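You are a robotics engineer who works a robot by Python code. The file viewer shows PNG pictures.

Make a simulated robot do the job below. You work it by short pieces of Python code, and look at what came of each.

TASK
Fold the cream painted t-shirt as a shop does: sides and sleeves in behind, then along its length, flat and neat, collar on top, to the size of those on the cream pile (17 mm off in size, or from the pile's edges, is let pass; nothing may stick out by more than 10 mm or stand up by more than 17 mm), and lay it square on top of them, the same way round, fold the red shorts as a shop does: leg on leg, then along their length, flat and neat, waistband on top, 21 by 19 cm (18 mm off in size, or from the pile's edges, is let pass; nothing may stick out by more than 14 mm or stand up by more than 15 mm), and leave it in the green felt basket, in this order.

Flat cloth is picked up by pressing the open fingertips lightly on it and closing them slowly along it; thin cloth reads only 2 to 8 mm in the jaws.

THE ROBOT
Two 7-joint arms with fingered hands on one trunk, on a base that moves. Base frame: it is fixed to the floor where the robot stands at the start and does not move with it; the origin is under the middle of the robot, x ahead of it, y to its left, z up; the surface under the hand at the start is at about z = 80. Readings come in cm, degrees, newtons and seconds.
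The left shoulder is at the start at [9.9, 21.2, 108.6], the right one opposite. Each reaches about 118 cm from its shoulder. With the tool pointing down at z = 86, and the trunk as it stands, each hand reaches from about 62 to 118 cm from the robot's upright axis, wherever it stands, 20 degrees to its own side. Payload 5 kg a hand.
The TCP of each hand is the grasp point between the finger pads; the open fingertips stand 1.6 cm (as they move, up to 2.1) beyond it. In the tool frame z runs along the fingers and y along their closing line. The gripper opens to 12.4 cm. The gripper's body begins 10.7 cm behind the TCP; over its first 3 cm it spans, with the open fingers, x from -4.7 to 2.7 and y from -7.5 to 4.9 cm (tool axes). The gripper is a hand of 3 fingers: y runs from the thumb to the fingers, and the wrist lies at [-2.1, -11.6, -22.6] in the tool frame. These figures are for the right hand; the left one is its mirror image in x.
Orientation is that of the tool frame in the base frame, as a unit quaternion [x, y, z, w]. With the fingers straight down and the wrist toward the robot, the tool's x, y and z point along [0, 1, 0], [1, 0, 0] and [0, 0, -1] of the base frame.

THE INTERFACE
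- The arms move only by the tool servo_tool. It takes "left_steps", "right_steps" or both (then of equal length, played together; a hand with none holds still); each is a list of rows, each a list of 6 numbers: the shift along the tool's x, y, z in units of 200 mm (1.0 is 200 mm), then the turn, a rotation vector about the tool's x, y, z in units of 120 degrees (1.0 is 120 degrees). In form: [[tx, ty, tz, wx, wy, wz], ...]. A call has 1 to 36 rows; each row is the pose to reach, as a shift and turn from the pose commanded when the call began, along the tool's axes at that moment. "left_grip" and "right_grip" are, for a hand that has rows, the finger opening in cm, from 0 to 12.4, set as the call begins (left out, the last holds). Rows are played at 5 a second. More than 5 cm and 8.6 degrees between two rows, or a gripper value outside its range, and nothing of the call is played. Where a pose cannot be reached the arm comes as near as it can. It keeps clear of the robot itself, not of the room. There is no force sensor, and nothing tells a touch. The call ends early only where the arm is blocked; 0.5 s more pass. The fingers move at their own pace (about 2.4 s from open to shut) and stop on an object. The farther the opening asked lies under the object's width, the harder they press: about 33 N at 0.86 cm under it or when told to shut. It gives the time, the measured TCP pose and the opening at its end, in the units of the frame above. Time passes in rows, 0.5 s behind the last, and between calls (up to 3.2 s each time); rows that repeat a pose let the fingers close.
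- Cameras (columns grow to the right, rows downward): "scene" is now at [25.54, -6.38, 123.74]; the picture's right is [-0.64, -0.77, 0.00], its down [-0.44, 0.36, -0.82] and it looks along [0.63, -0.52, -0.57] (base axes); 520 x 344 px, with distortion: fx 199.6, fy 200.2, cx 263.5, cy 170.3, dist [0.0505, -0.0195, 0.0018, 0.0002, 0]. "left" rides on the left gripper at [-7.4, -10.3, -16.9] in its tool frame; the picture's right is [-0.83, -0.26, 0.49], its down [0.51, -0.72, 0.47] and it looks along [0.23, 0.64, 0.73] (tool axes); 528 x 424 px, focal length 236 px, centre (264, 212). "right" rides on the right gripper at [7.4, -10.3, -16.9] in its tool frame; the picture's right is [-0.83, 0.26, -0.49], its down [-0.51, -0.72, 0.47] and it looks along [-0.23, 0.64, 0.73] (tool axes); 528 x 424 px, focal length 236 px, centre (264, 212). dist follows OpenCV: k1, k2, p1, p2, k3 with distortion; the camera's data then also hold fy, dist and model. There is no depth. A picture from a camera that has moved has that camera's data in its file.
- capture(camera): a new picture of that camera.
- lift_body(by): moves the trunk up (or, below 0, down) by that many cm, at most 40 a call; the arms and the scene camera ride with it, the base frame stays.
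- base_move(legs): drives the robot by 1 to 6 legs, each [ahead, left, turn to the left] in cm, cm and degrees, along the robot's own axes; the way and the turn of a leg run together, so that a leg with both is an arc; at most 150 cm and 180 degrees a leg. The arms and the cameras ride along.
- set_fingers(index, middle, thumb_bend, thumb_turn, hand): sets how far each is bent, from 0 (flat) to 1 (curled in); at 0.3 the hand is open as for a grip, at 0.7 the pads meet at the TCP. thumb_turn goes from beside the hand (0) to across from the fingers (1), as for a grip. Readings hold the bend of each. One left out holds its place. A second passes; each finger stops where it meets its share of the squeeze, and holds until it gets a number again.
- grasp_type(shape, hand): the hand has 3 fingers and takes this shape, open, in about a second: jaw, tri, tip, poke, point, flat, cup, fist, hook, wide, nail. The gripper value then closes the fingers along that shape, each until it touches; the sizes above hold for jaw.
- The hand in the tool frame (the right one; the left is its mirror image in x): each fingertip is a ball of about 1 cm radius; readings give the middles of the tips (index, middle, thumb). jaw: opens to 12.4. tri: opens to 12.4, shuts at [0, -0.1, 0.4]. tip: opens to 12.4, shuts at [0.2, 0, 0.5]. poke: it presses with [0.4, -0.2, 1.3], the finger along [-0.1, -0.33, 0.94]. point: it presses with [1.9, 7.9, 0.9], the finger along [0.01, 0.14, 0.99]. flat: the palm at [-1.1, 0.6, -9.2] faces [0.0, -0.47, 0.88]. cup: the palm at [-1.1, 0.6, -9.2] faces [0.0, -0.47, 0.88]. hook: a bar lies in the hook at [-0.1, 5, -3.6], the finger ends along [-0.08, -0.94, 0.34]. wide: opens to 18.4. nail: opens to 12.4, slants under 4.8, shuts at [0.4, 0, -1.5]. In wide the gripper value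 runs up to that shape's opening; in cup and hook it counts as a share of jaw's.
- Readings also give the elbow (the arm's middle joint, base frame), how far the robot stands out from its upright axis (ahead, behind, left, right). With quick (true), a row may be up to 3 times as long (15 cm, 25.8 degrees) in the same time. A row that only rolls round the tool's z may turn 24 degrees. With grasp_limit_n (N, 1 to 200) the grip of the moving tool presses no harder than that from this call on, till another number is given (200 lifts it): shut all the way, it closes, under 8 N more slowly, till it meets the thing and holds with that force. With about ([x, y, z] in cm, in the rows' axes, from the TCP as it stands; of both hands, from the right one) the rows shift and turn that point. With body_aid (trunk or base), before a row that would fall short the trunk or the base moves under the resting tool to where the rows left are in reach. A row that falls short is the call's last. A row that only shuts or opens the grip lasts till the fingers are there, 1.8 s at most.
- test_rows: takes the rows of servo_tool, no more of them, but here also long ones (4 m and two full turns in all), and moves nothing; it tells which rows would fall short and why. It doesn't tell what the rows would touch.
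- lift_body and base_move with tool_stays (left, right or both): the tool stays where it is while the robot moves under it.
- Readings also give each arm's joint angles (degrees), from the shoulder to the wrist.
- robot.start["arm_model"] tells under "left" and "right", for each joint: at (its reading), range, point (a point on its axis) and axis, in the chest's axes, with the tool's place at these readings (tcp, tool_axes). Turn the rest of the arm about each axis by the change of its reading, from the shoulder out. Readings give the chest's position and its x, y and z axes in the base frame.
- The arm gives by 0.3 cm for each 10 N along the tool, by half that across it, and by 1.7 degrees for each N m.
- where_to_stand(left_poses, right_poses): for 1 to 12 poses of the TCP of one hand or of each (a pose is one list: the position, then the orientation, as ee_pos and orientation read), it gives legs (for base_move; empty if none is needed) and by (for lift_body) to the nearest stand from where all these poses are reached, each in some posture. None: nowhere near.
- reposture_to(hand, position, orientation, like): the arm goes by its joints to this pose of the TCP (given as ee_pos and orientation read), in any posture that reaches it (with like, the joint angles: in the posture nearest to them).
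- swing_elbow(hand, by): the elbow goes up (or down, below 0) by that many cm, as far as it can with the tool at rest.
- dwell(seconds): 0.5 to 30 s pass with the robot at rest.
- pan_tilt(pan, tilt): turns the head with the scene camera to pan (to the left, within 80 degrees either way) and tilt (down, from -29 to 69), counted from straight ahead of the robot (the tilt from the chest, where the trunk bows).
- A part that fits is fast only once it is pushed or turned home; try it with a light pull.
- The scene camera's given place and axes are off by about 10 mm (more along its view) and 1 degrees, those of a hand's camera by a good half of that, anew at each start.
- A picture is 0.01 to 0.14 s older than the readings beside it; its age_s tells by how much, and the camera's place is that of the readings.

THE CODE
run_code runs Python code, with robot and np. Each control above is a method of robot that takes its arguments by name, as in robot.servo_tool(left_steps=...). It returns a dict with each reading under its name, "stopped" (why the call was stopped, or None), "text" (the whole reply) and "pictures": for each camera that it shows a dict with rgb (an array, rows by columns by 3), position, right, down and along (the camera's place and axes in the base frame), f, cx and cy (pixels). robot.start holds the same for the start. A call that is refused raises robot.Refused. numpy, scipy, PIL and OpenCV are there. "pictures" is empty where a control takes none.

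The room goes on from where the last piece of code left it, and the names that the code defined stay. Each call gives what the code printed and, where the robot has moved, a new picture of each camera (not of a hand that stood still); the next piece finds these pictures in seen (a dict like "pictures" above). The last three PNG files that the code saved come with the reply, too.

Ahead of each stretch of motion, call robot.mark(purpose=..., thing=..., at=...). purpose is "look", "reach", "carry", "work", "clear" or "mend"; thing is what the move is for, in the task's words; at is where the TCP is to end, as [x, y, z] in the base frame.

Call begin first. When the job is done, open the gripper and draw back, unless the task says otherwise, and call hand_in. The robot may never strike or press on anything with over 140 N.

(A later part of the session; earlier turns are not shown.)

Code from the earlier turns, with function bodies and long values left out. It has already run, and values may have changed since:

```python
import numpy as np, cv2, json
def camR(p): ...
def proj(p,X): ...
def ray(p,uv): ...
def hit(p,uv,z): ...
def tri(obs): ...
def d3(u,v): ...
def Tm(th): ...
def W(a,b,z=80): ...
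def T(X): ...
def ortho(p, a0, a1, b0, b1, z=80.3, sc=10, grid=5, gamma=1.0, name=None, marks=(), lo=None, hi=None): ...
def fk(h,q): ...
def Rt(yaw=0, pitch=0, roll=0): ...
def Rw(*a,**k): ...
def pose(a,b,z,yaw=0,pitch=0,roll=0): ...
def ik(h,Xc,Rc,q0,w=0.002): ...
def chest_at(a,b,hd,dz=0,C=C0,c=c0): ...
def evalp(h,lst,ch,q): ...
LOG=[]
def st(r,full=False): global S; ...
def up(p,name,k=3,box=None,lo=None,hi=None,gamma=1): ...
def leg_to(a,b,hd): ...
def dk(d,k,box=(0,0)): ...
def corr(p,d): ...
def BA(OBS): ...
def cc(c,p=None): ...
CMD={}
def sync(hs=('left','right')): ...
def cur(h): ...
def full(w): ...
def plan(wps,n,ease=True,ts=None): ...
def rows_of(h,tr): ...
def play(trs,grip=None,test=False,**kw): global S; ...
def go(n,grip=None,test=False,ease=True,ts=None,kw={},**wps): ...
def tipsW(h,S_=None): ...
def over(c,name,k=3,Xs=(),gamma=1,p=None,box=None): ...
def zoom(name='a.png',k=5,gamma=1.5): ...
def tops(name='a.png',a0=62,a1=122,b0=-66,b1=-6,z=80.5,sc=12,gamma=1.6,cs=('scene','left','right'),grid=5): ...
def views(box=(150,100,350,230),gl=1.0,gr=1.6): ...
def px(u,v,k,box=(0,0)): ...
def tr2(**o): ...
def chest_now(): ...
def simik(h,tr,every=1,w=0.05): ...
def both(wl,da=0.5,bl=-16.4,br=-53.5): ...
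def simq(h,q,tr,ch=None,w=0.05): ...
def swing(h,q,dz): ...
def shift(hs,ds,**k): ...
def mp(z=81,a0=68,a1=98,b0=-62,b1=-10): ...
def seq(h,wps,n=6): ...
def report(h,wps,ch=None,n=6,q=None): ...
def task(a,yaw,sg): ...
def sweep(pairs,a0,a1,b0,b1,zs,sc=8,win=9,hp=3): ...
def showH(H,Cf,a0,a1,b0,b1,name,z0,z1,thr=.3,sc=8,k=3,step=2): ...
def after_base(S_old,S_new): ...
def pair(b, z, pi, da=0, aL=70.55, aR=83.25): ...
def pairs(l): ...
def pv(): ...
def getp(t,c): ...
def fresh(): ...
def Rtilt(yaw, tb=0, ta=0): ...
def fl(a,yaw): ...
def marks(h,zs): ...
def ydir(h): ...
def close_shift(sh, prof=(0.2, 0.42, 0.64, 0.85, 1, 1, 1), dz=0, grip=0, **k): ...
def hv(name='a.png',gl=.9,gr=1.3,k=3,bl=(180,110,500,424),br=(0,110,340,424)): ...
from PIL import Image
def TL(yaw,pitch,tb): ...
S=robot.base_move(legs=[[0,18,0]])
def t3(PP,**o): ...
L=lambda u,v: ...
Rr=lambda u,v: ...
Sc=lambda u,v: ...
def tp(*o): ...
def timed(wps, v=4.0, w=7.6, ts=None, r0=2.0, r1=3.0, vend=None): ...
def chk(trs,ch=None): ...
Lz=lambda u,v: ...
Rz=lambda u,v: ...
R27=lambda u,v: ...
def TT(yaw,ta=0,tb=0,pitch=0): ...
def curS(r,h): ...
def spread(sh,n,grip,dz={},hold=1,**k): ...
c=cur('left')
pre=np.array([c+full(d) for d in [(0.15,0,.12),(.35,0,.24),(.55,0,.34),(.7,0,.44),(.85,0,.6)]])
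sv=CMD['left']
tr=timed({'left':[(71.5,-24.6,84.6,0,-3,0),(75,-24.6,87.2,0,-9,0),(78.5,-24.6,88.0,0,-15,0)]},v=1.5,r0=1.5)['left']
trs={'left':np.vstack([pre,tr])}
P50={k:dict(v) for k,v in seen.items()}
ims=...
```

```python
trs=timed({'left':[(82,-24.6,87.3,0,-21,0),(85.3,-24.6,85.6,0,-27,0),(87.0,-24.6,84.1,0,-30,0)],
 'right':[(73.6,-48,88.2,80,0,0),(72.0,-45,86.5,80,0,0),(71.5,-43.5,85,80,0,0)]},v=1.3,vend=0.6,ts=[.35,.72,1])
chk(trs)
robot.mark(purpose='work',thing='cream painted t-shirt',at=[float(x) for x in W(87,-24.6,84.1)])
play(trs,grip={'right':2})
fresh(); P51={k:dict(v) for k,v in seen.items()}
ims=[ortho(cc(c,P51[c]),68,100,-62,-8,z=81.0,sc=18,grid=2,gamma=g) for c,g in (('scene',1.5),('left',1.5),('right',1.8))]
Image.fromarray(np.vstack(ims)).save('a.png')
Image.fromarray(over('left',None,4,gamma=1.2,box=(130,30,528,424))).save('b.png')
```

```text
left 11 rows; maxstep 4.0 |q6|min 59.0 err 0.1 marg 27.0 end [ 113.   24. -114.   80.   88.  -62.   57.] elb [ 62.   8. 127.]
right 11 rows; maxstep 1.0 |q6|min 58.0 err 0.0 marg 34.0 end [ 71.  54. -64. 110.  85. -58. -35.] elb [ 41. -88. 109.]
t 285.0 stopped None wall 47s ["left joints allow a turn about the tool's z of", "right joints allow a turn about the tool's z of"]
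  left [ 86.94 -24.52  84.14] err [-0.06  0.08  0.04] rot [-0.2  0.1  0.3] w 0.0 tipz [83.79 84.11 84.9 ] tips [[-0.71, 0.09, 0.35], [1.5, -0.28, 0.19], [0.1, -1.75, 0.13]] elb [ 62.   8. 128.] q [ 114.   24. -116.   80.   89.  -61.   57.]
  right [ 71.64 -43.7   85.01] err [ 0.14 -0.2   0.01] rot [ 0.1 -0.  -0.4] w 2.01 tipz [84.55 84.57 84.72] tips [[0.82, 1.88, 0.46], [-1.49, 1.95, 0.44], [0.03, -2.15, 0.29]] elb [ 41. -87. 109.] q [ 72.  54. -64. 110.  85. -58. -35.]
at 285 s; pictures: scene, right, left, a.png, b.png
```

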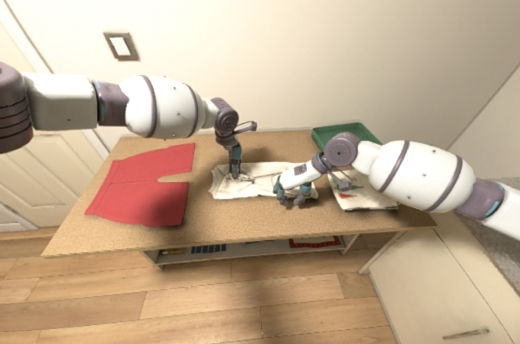

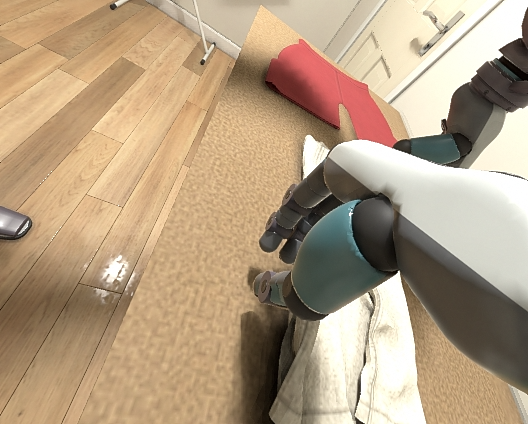

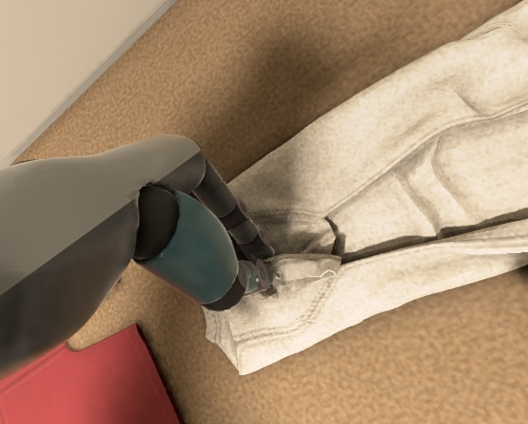

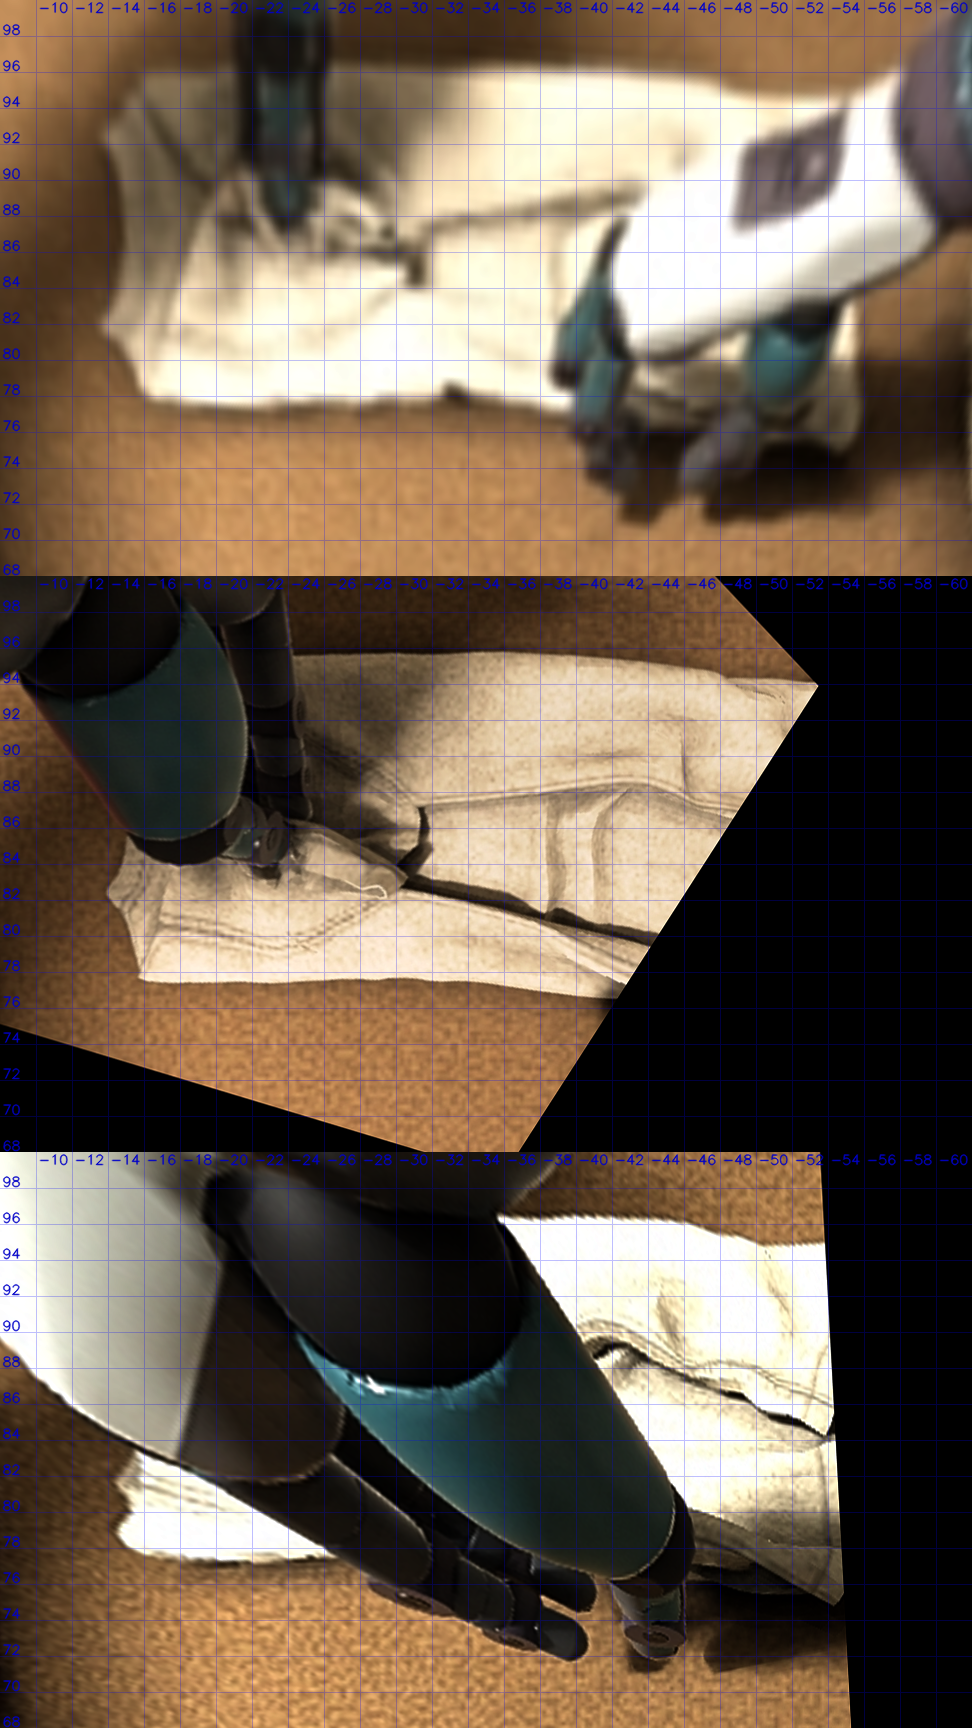

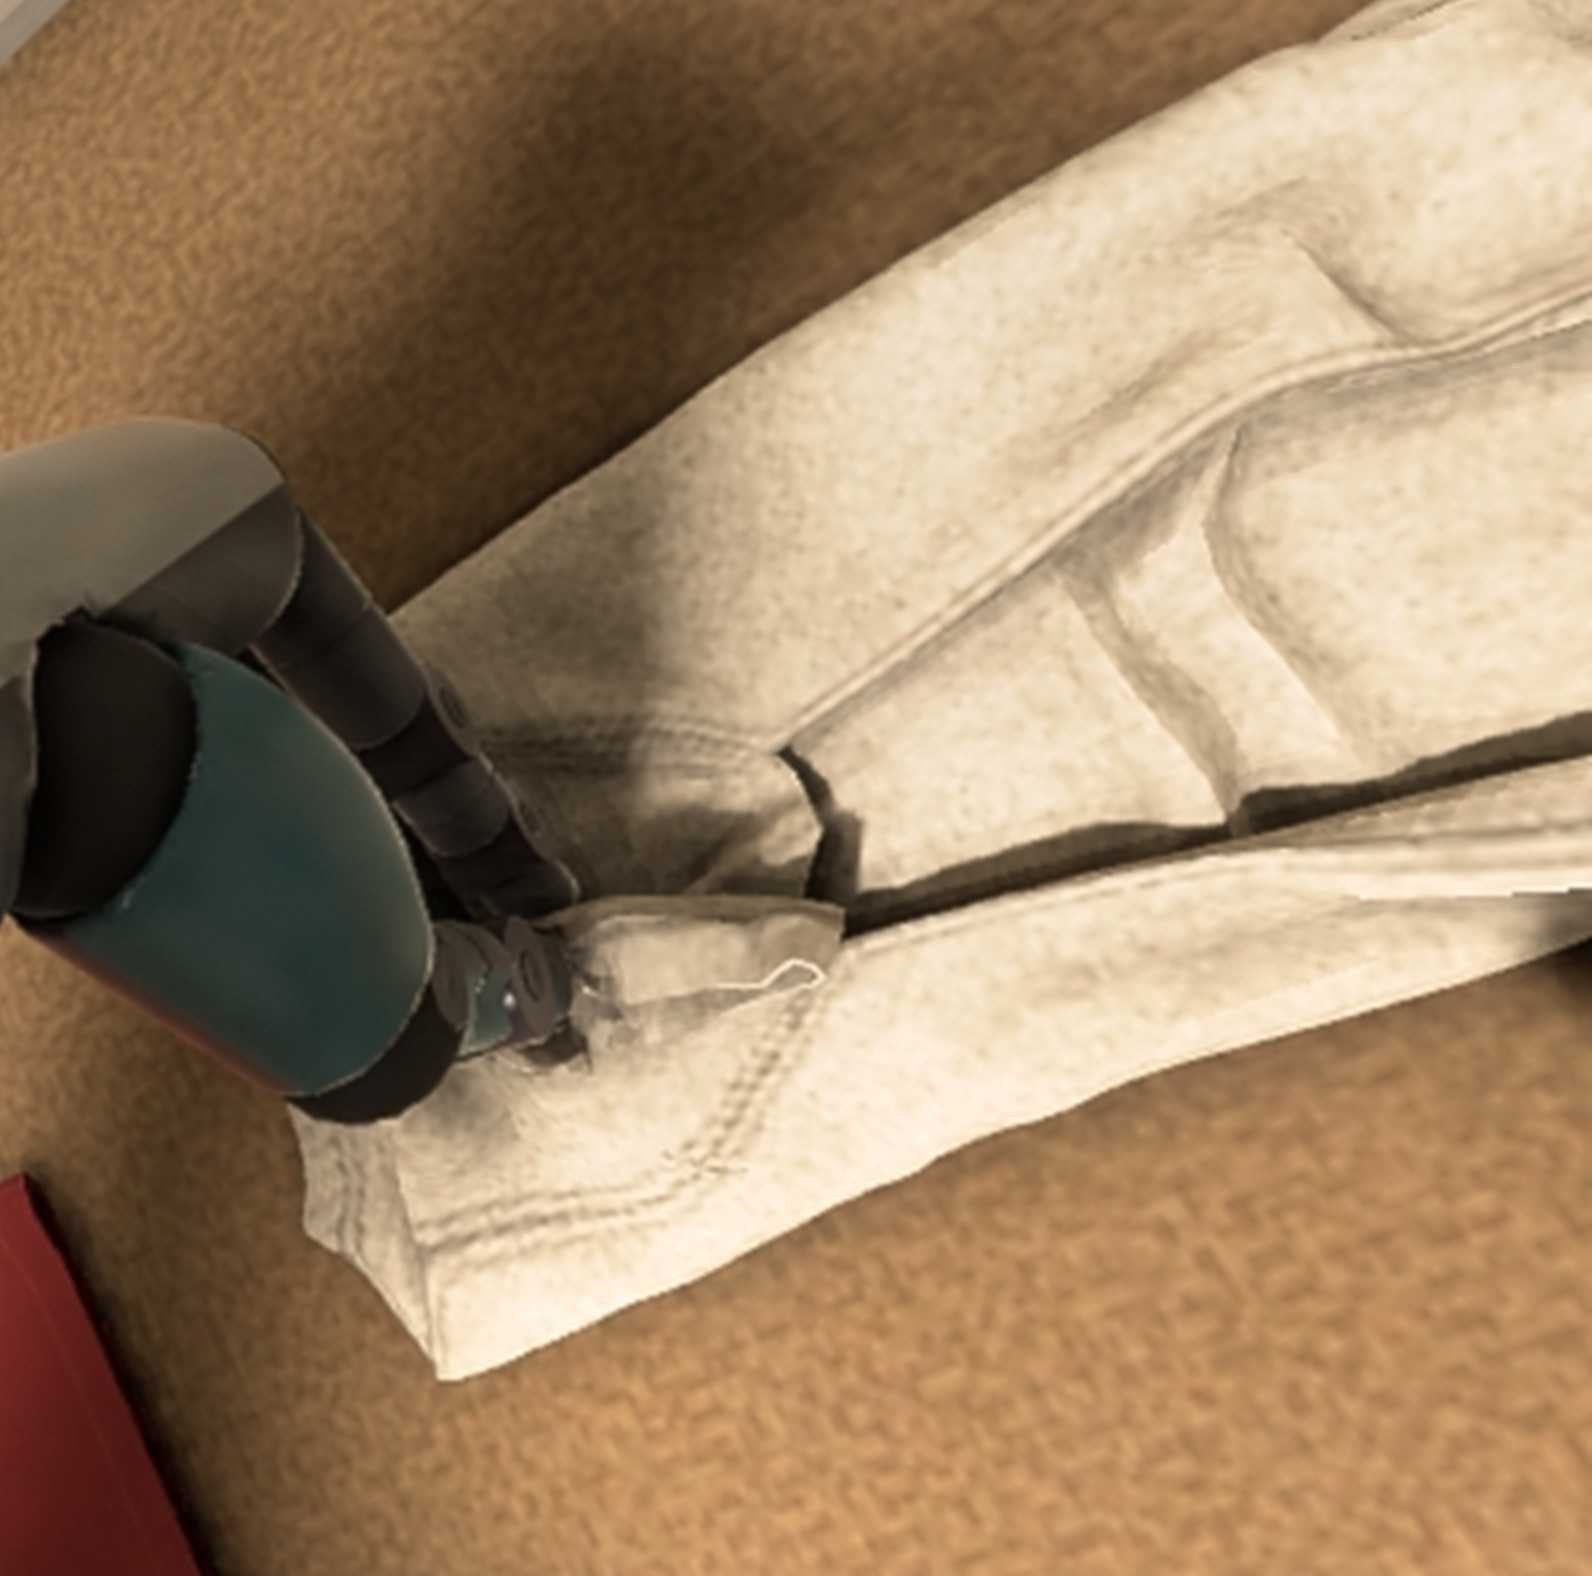

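```python
Image.fromarray(over('right',None,12,gamma=1.0,box=(250,290,400,424))).save('a.png')
Image.fromarray(over('scene',None,22,gamma=1.2,box=(255,175,330,220))).save('b.png')
```

```text
at 285 s; pictures: a.png, b.png
```

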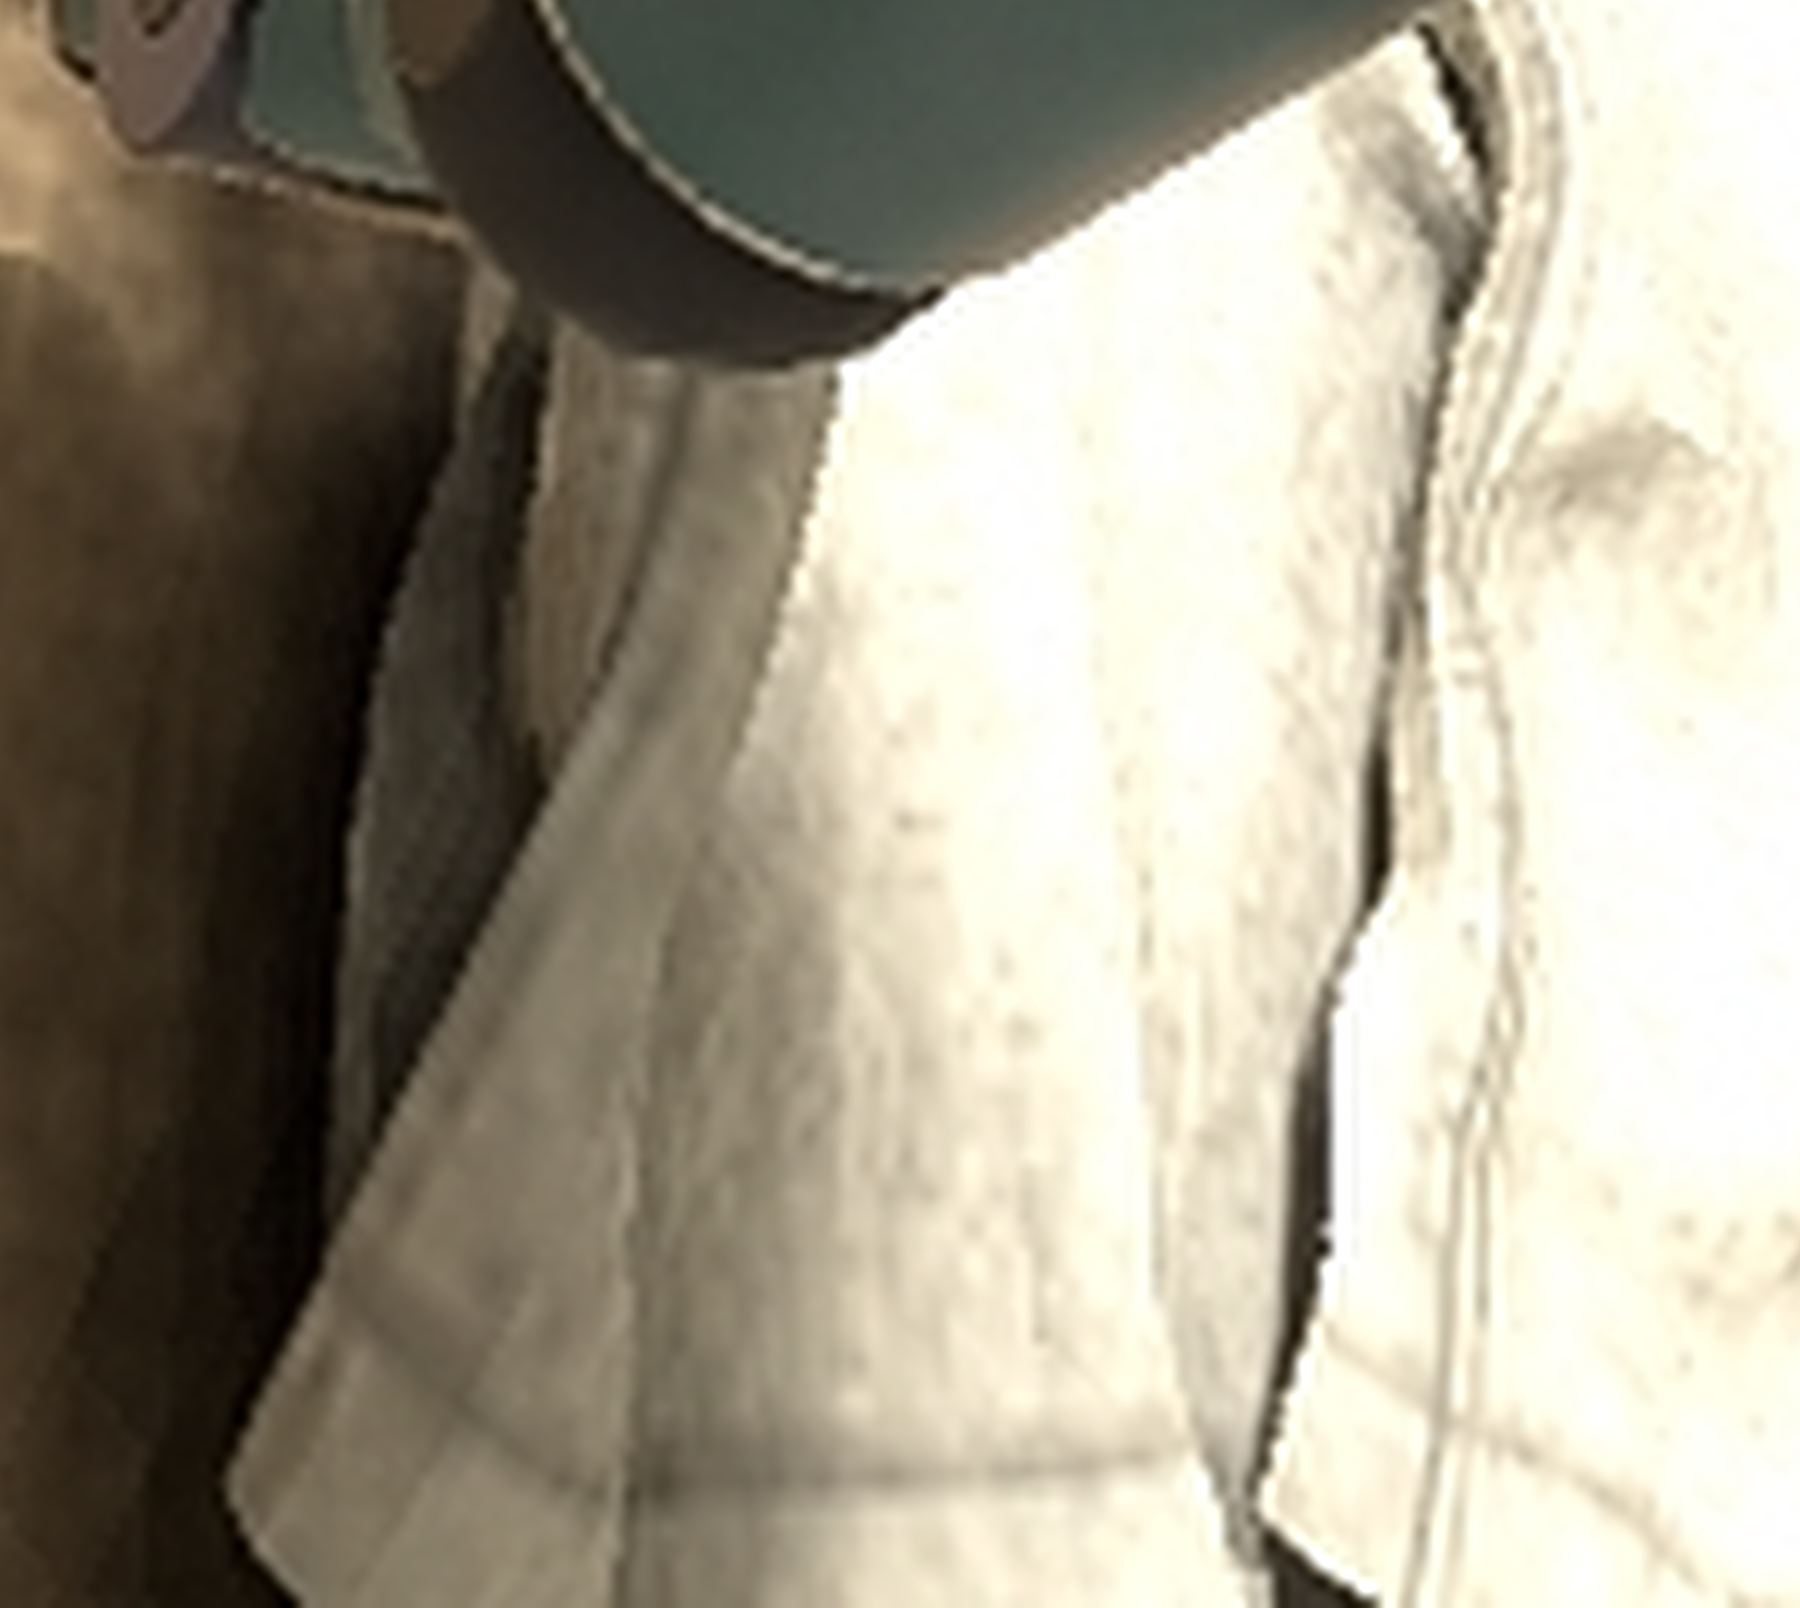

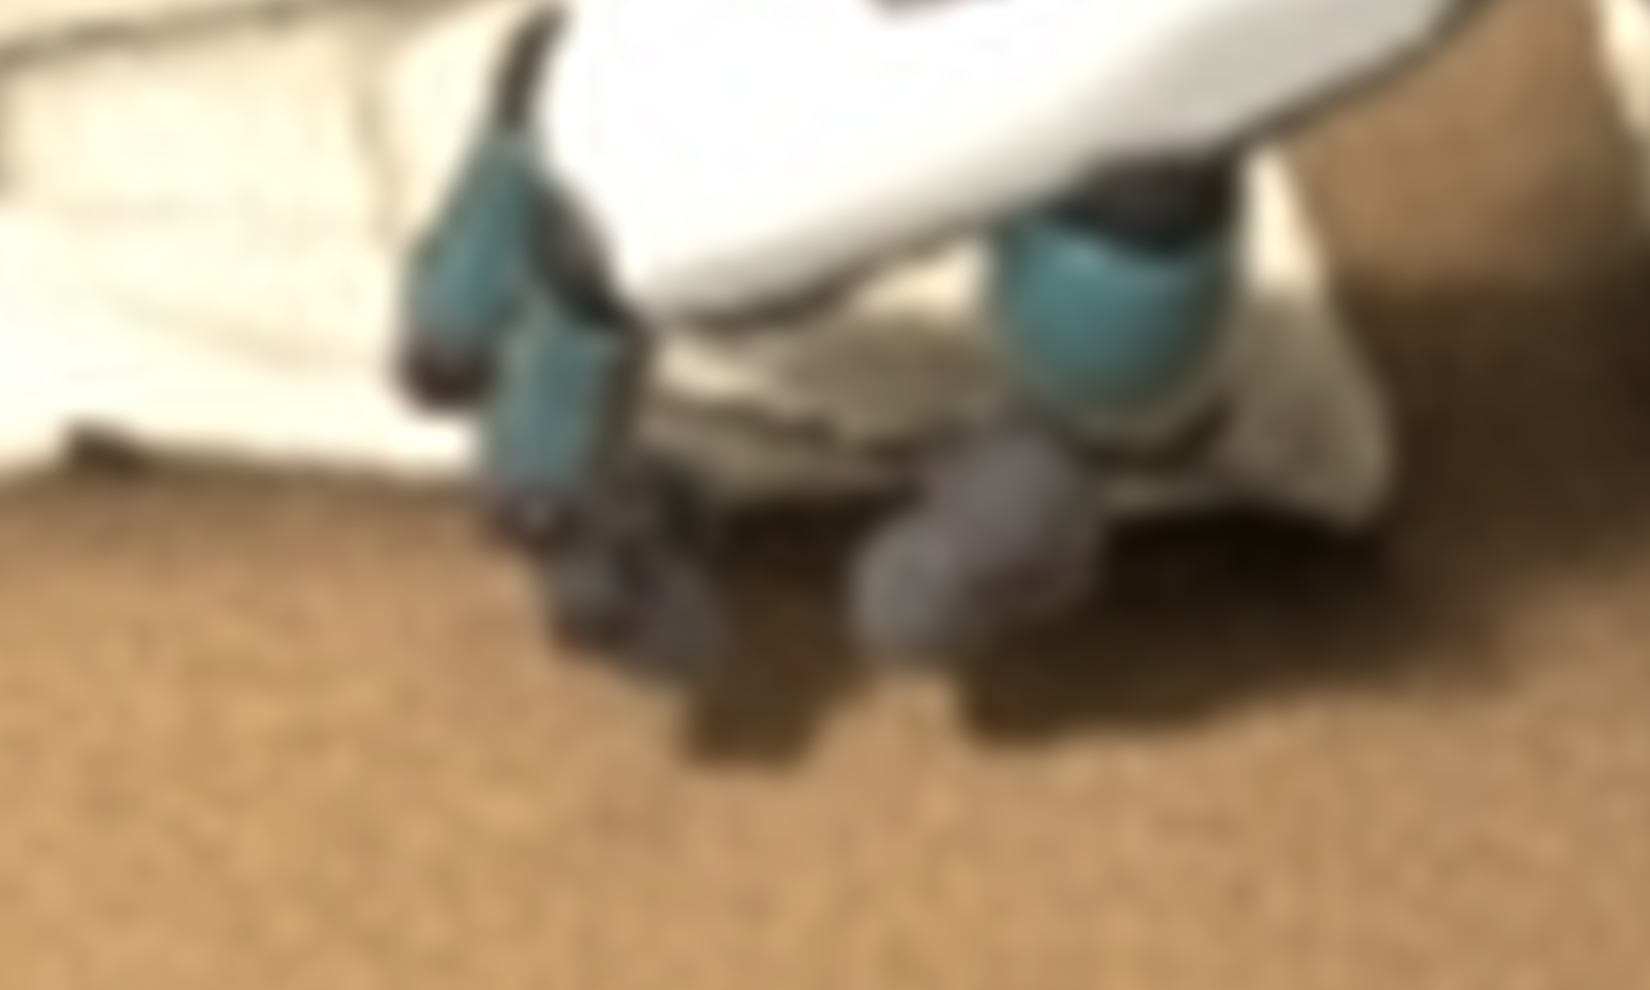

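```python
print('lip corner',tp((P51,'scene',px(1355,522,22,(255,175))),(P51,'right',px(225,1490,12,(250,290)))))
for z in (81,82,83,84):
    p=cc('right',P51['right'])
    print(z,[T(hit(p,px(u,v,12,(250,290)),z)).round(1)[:2].tolist() for u,v in ((225,1490),(560,780),(690,400),(838,380),(530,560),(330,1200),(460,400))])
```

```text
lip corner ([74.17, -54.25, 82.09], [[-0.0, -0.0], [-0.1, 0.0]])
81 [[74.8, -54.3], [77.4, -49.9], [78.6, -46.8], [80.2, -46.3], [77.0, -48.4], [75.5, -52.7], [76.2, -47.3]]
82 [[74.2, -54.3], [76.6, -50.0], [77.8, -47.1], [79.4, -46.6], [76.3, -48.6], [74.9, -52.7], [75.6, -47.6]]
83 [[73.6, -54.2], [75.9, -50.1], [77.0, -47.4], [78.5, -46.9], [75.6, -48.8], [74.2, -52.7], [74.9, -47.8]]
84 [[73.0, -54.1], [75.2, -50.2], [76.3, -47.6], [77.7, -47.2], [74.9, -49.0], [73.6, -52.7], [74.2, -48.0]]
at 285 s; pictures: none, as the robot has not moved
```

```python
trs=timed({'right':[(71.6,-47.5,83.4,74,6,0),(72.6,-49.1,82.4,72,7,0),(74.3,-49.2,82.3,72,7,0),(76.2,-49.2,82.75,76,6,0),(78,-49.2,83.35,82,3,0),(80.5,-49.2,83.45,88,1,0),(82.2,-49.2,82.75,90,1,0)]},v=1.1,vend=0.5)
chk(trs)
robot.mark(purpose='work',thing='cream painted t-shirt',at=[float(x) for x in W(82.2,-49.2,82.75)])
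play(trs,grip={'right':5})
fresh(); P52={k:dict(v) for k,v in seen.items()}
ims=[ortho(cc(c,P52[c]),68,100,-62,-8,z=81.0,sc=18,grid=2,gamma=g) for c,g in (('scene',1.5),('left',1.5),('right',1.8))]
Image.fromarray(np.vstack(ims)).save('a.png')
Image.fromarray(over('right',None,6,gamma=1.2,box=(150,130,420,424))).save('b.png')
```

```text
right 19 rows; maxstep 4.0 |q6|min 47.0 err 0.1 marg 34.0 end [ 75.  46. -62.  86.  99. -68. -63.] elb [ 46. -83. 109.]
t 289.4 stopped None wall 82s ["right joints allow a turn about the tool's z of"]
  right [ 82.23 -49.13  82.81] err [0.03 0.07 0.06] rot [ 0.2  0.1 -0.2] w 4.94 tipz [82.35 82.42 82.35] tips [[0.75, 3.4, 0.51], [-1.62, 3.56, 0.44], [-0.03, -3.66, 0.41]] elb [ 46. -83. 108.] q [ 75.  46. -62.  86.  98. -68. -63.]
at 290 s; pictures: scene, right, a.png, b.png
```

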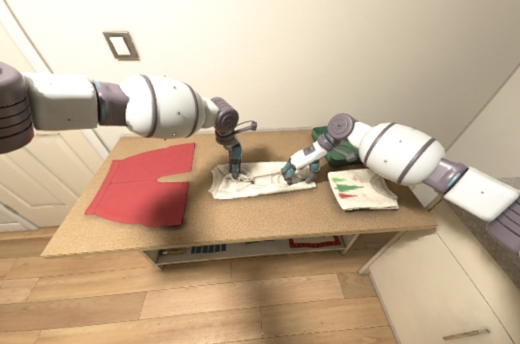

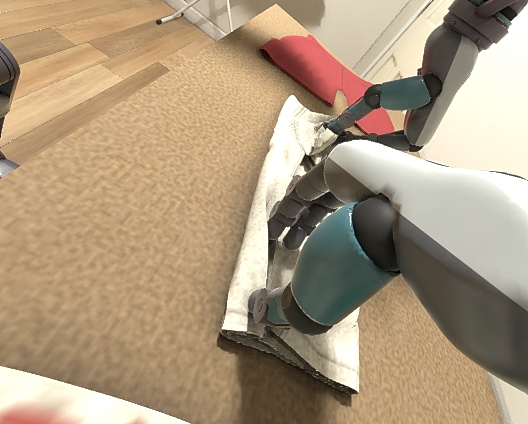

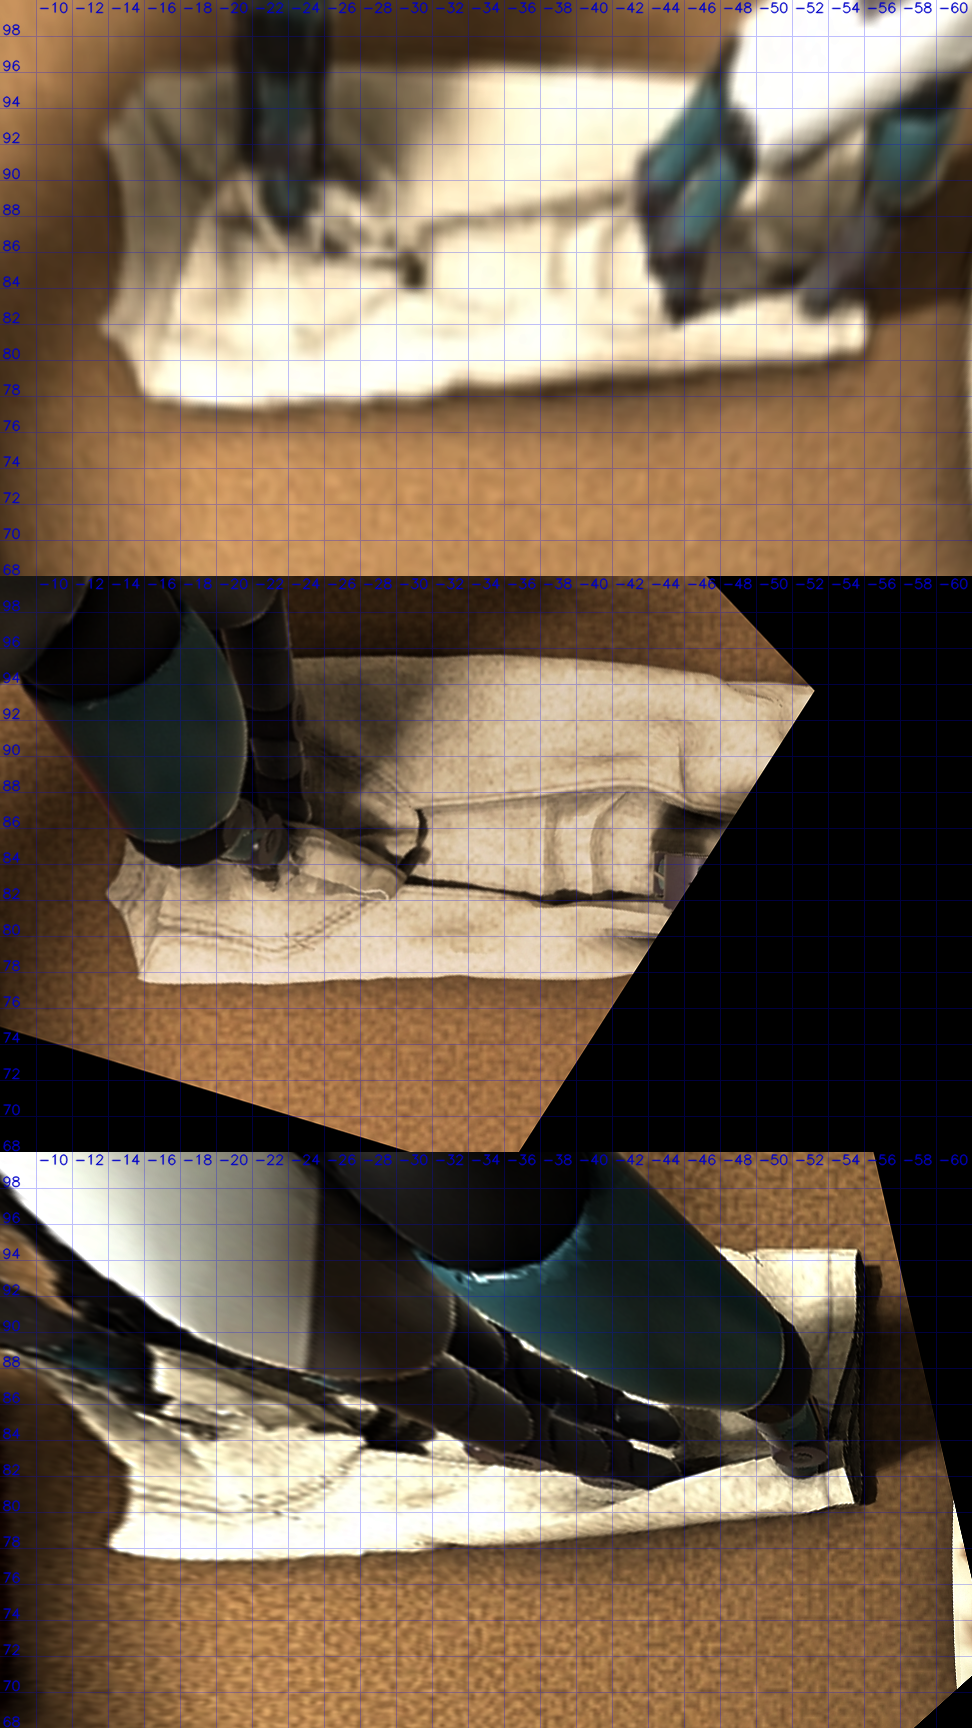

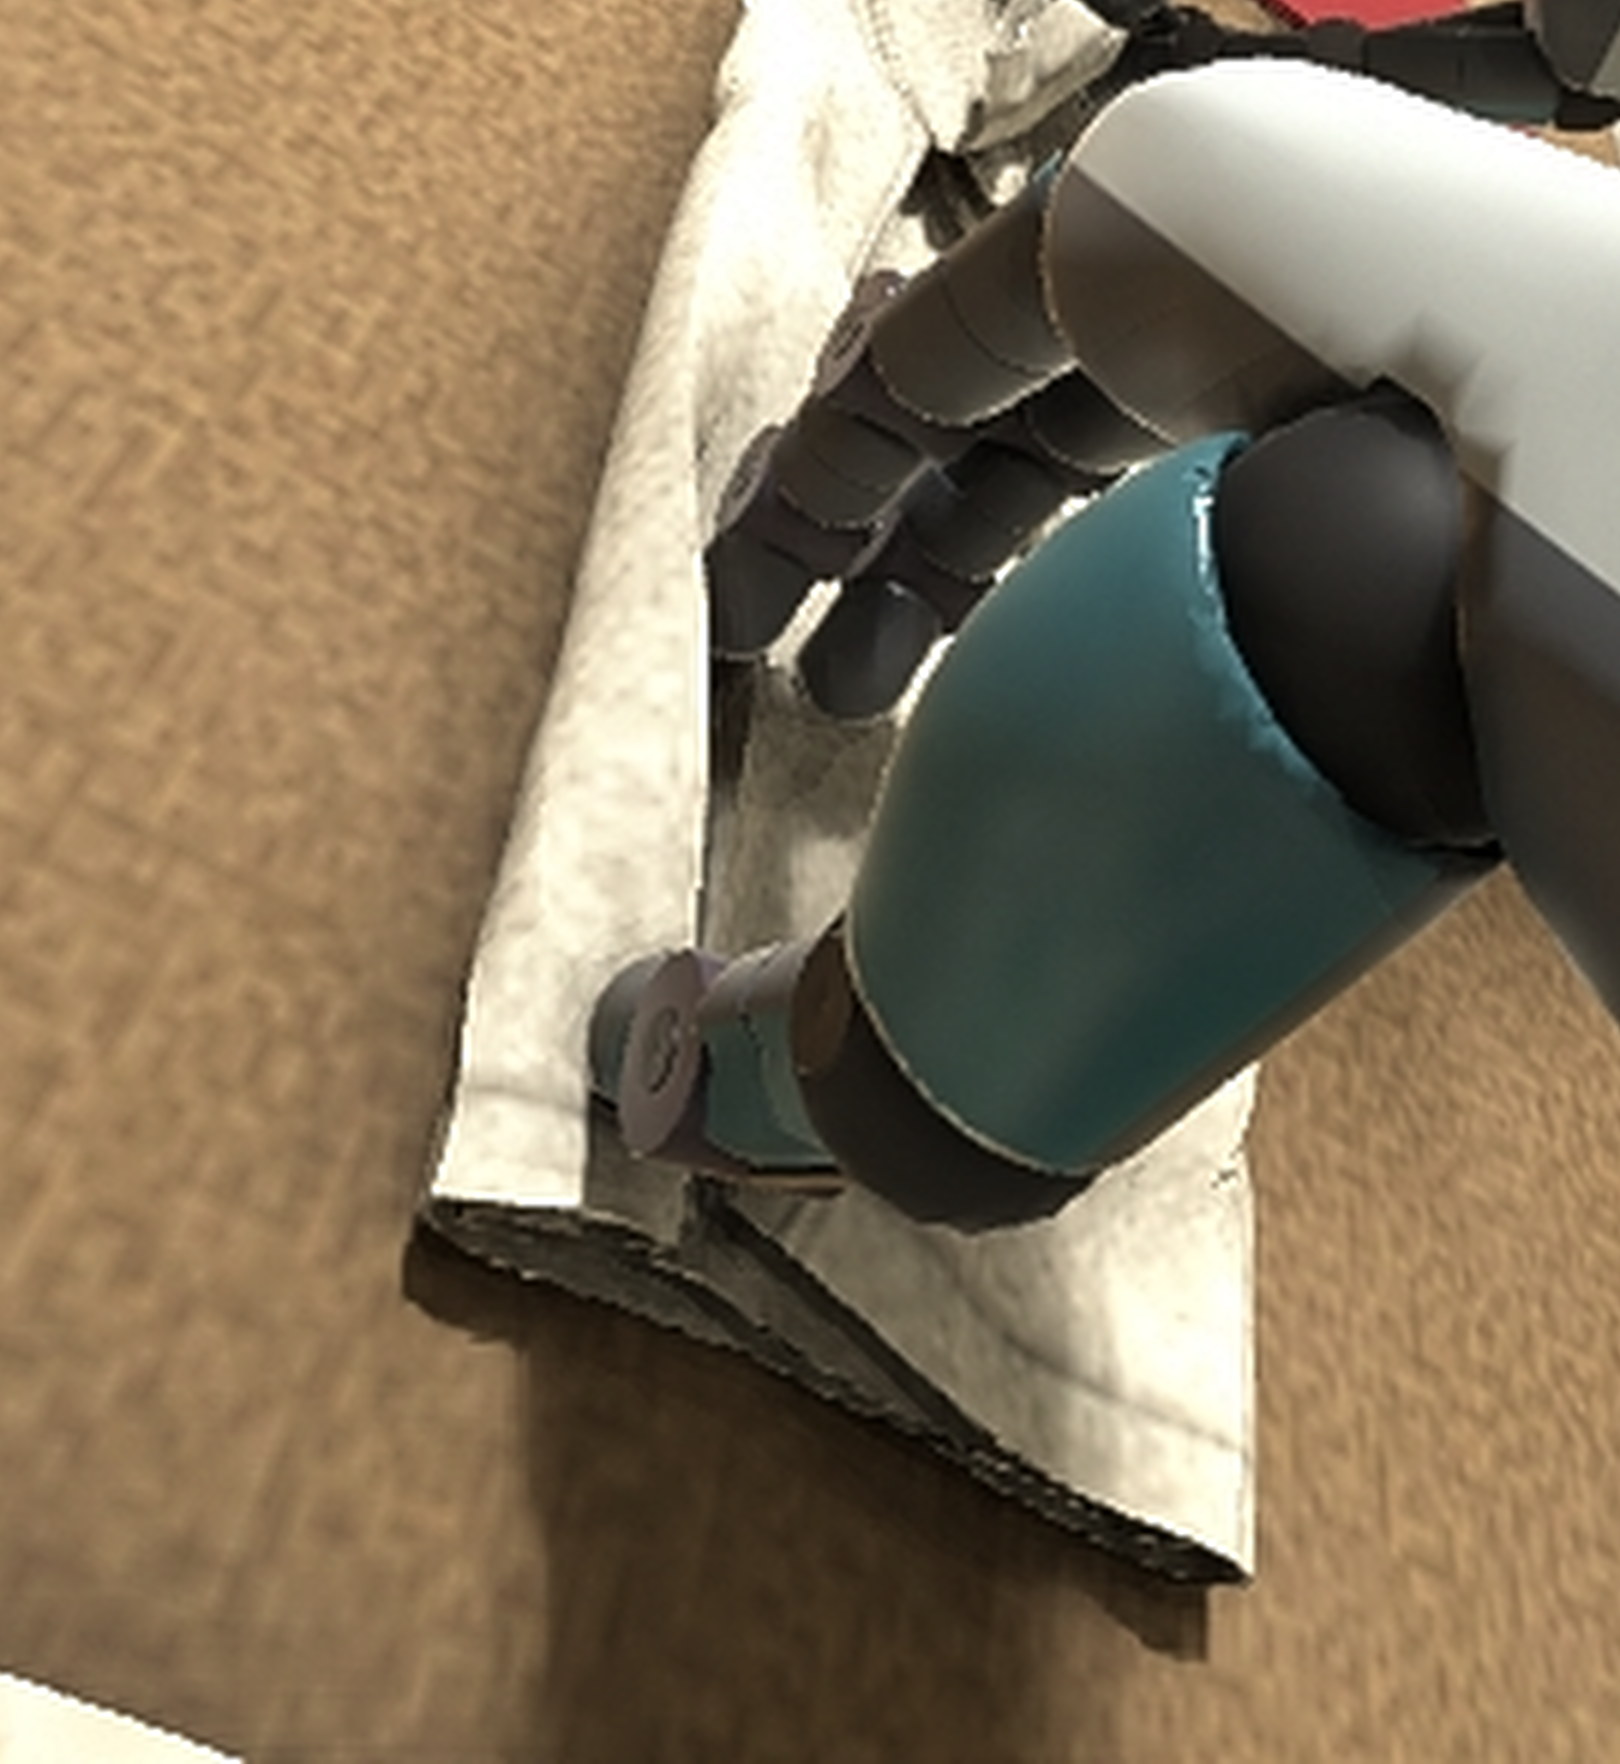

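```python
im=P52['right']['rgb'][315:375,212:312].astype(float)
Image.fromarray((np.clip(im/160,0,1)**.7*255).astype(np.uint8)).resize((2000,1200),Image.BICUBIC).save('a.png')
Image.fromarray(over('left',None,9,gamma=1.5,box=(330,130,528,290))).save('b.png')
```

```text
at 290 s; pictures: a.png, b.png
```

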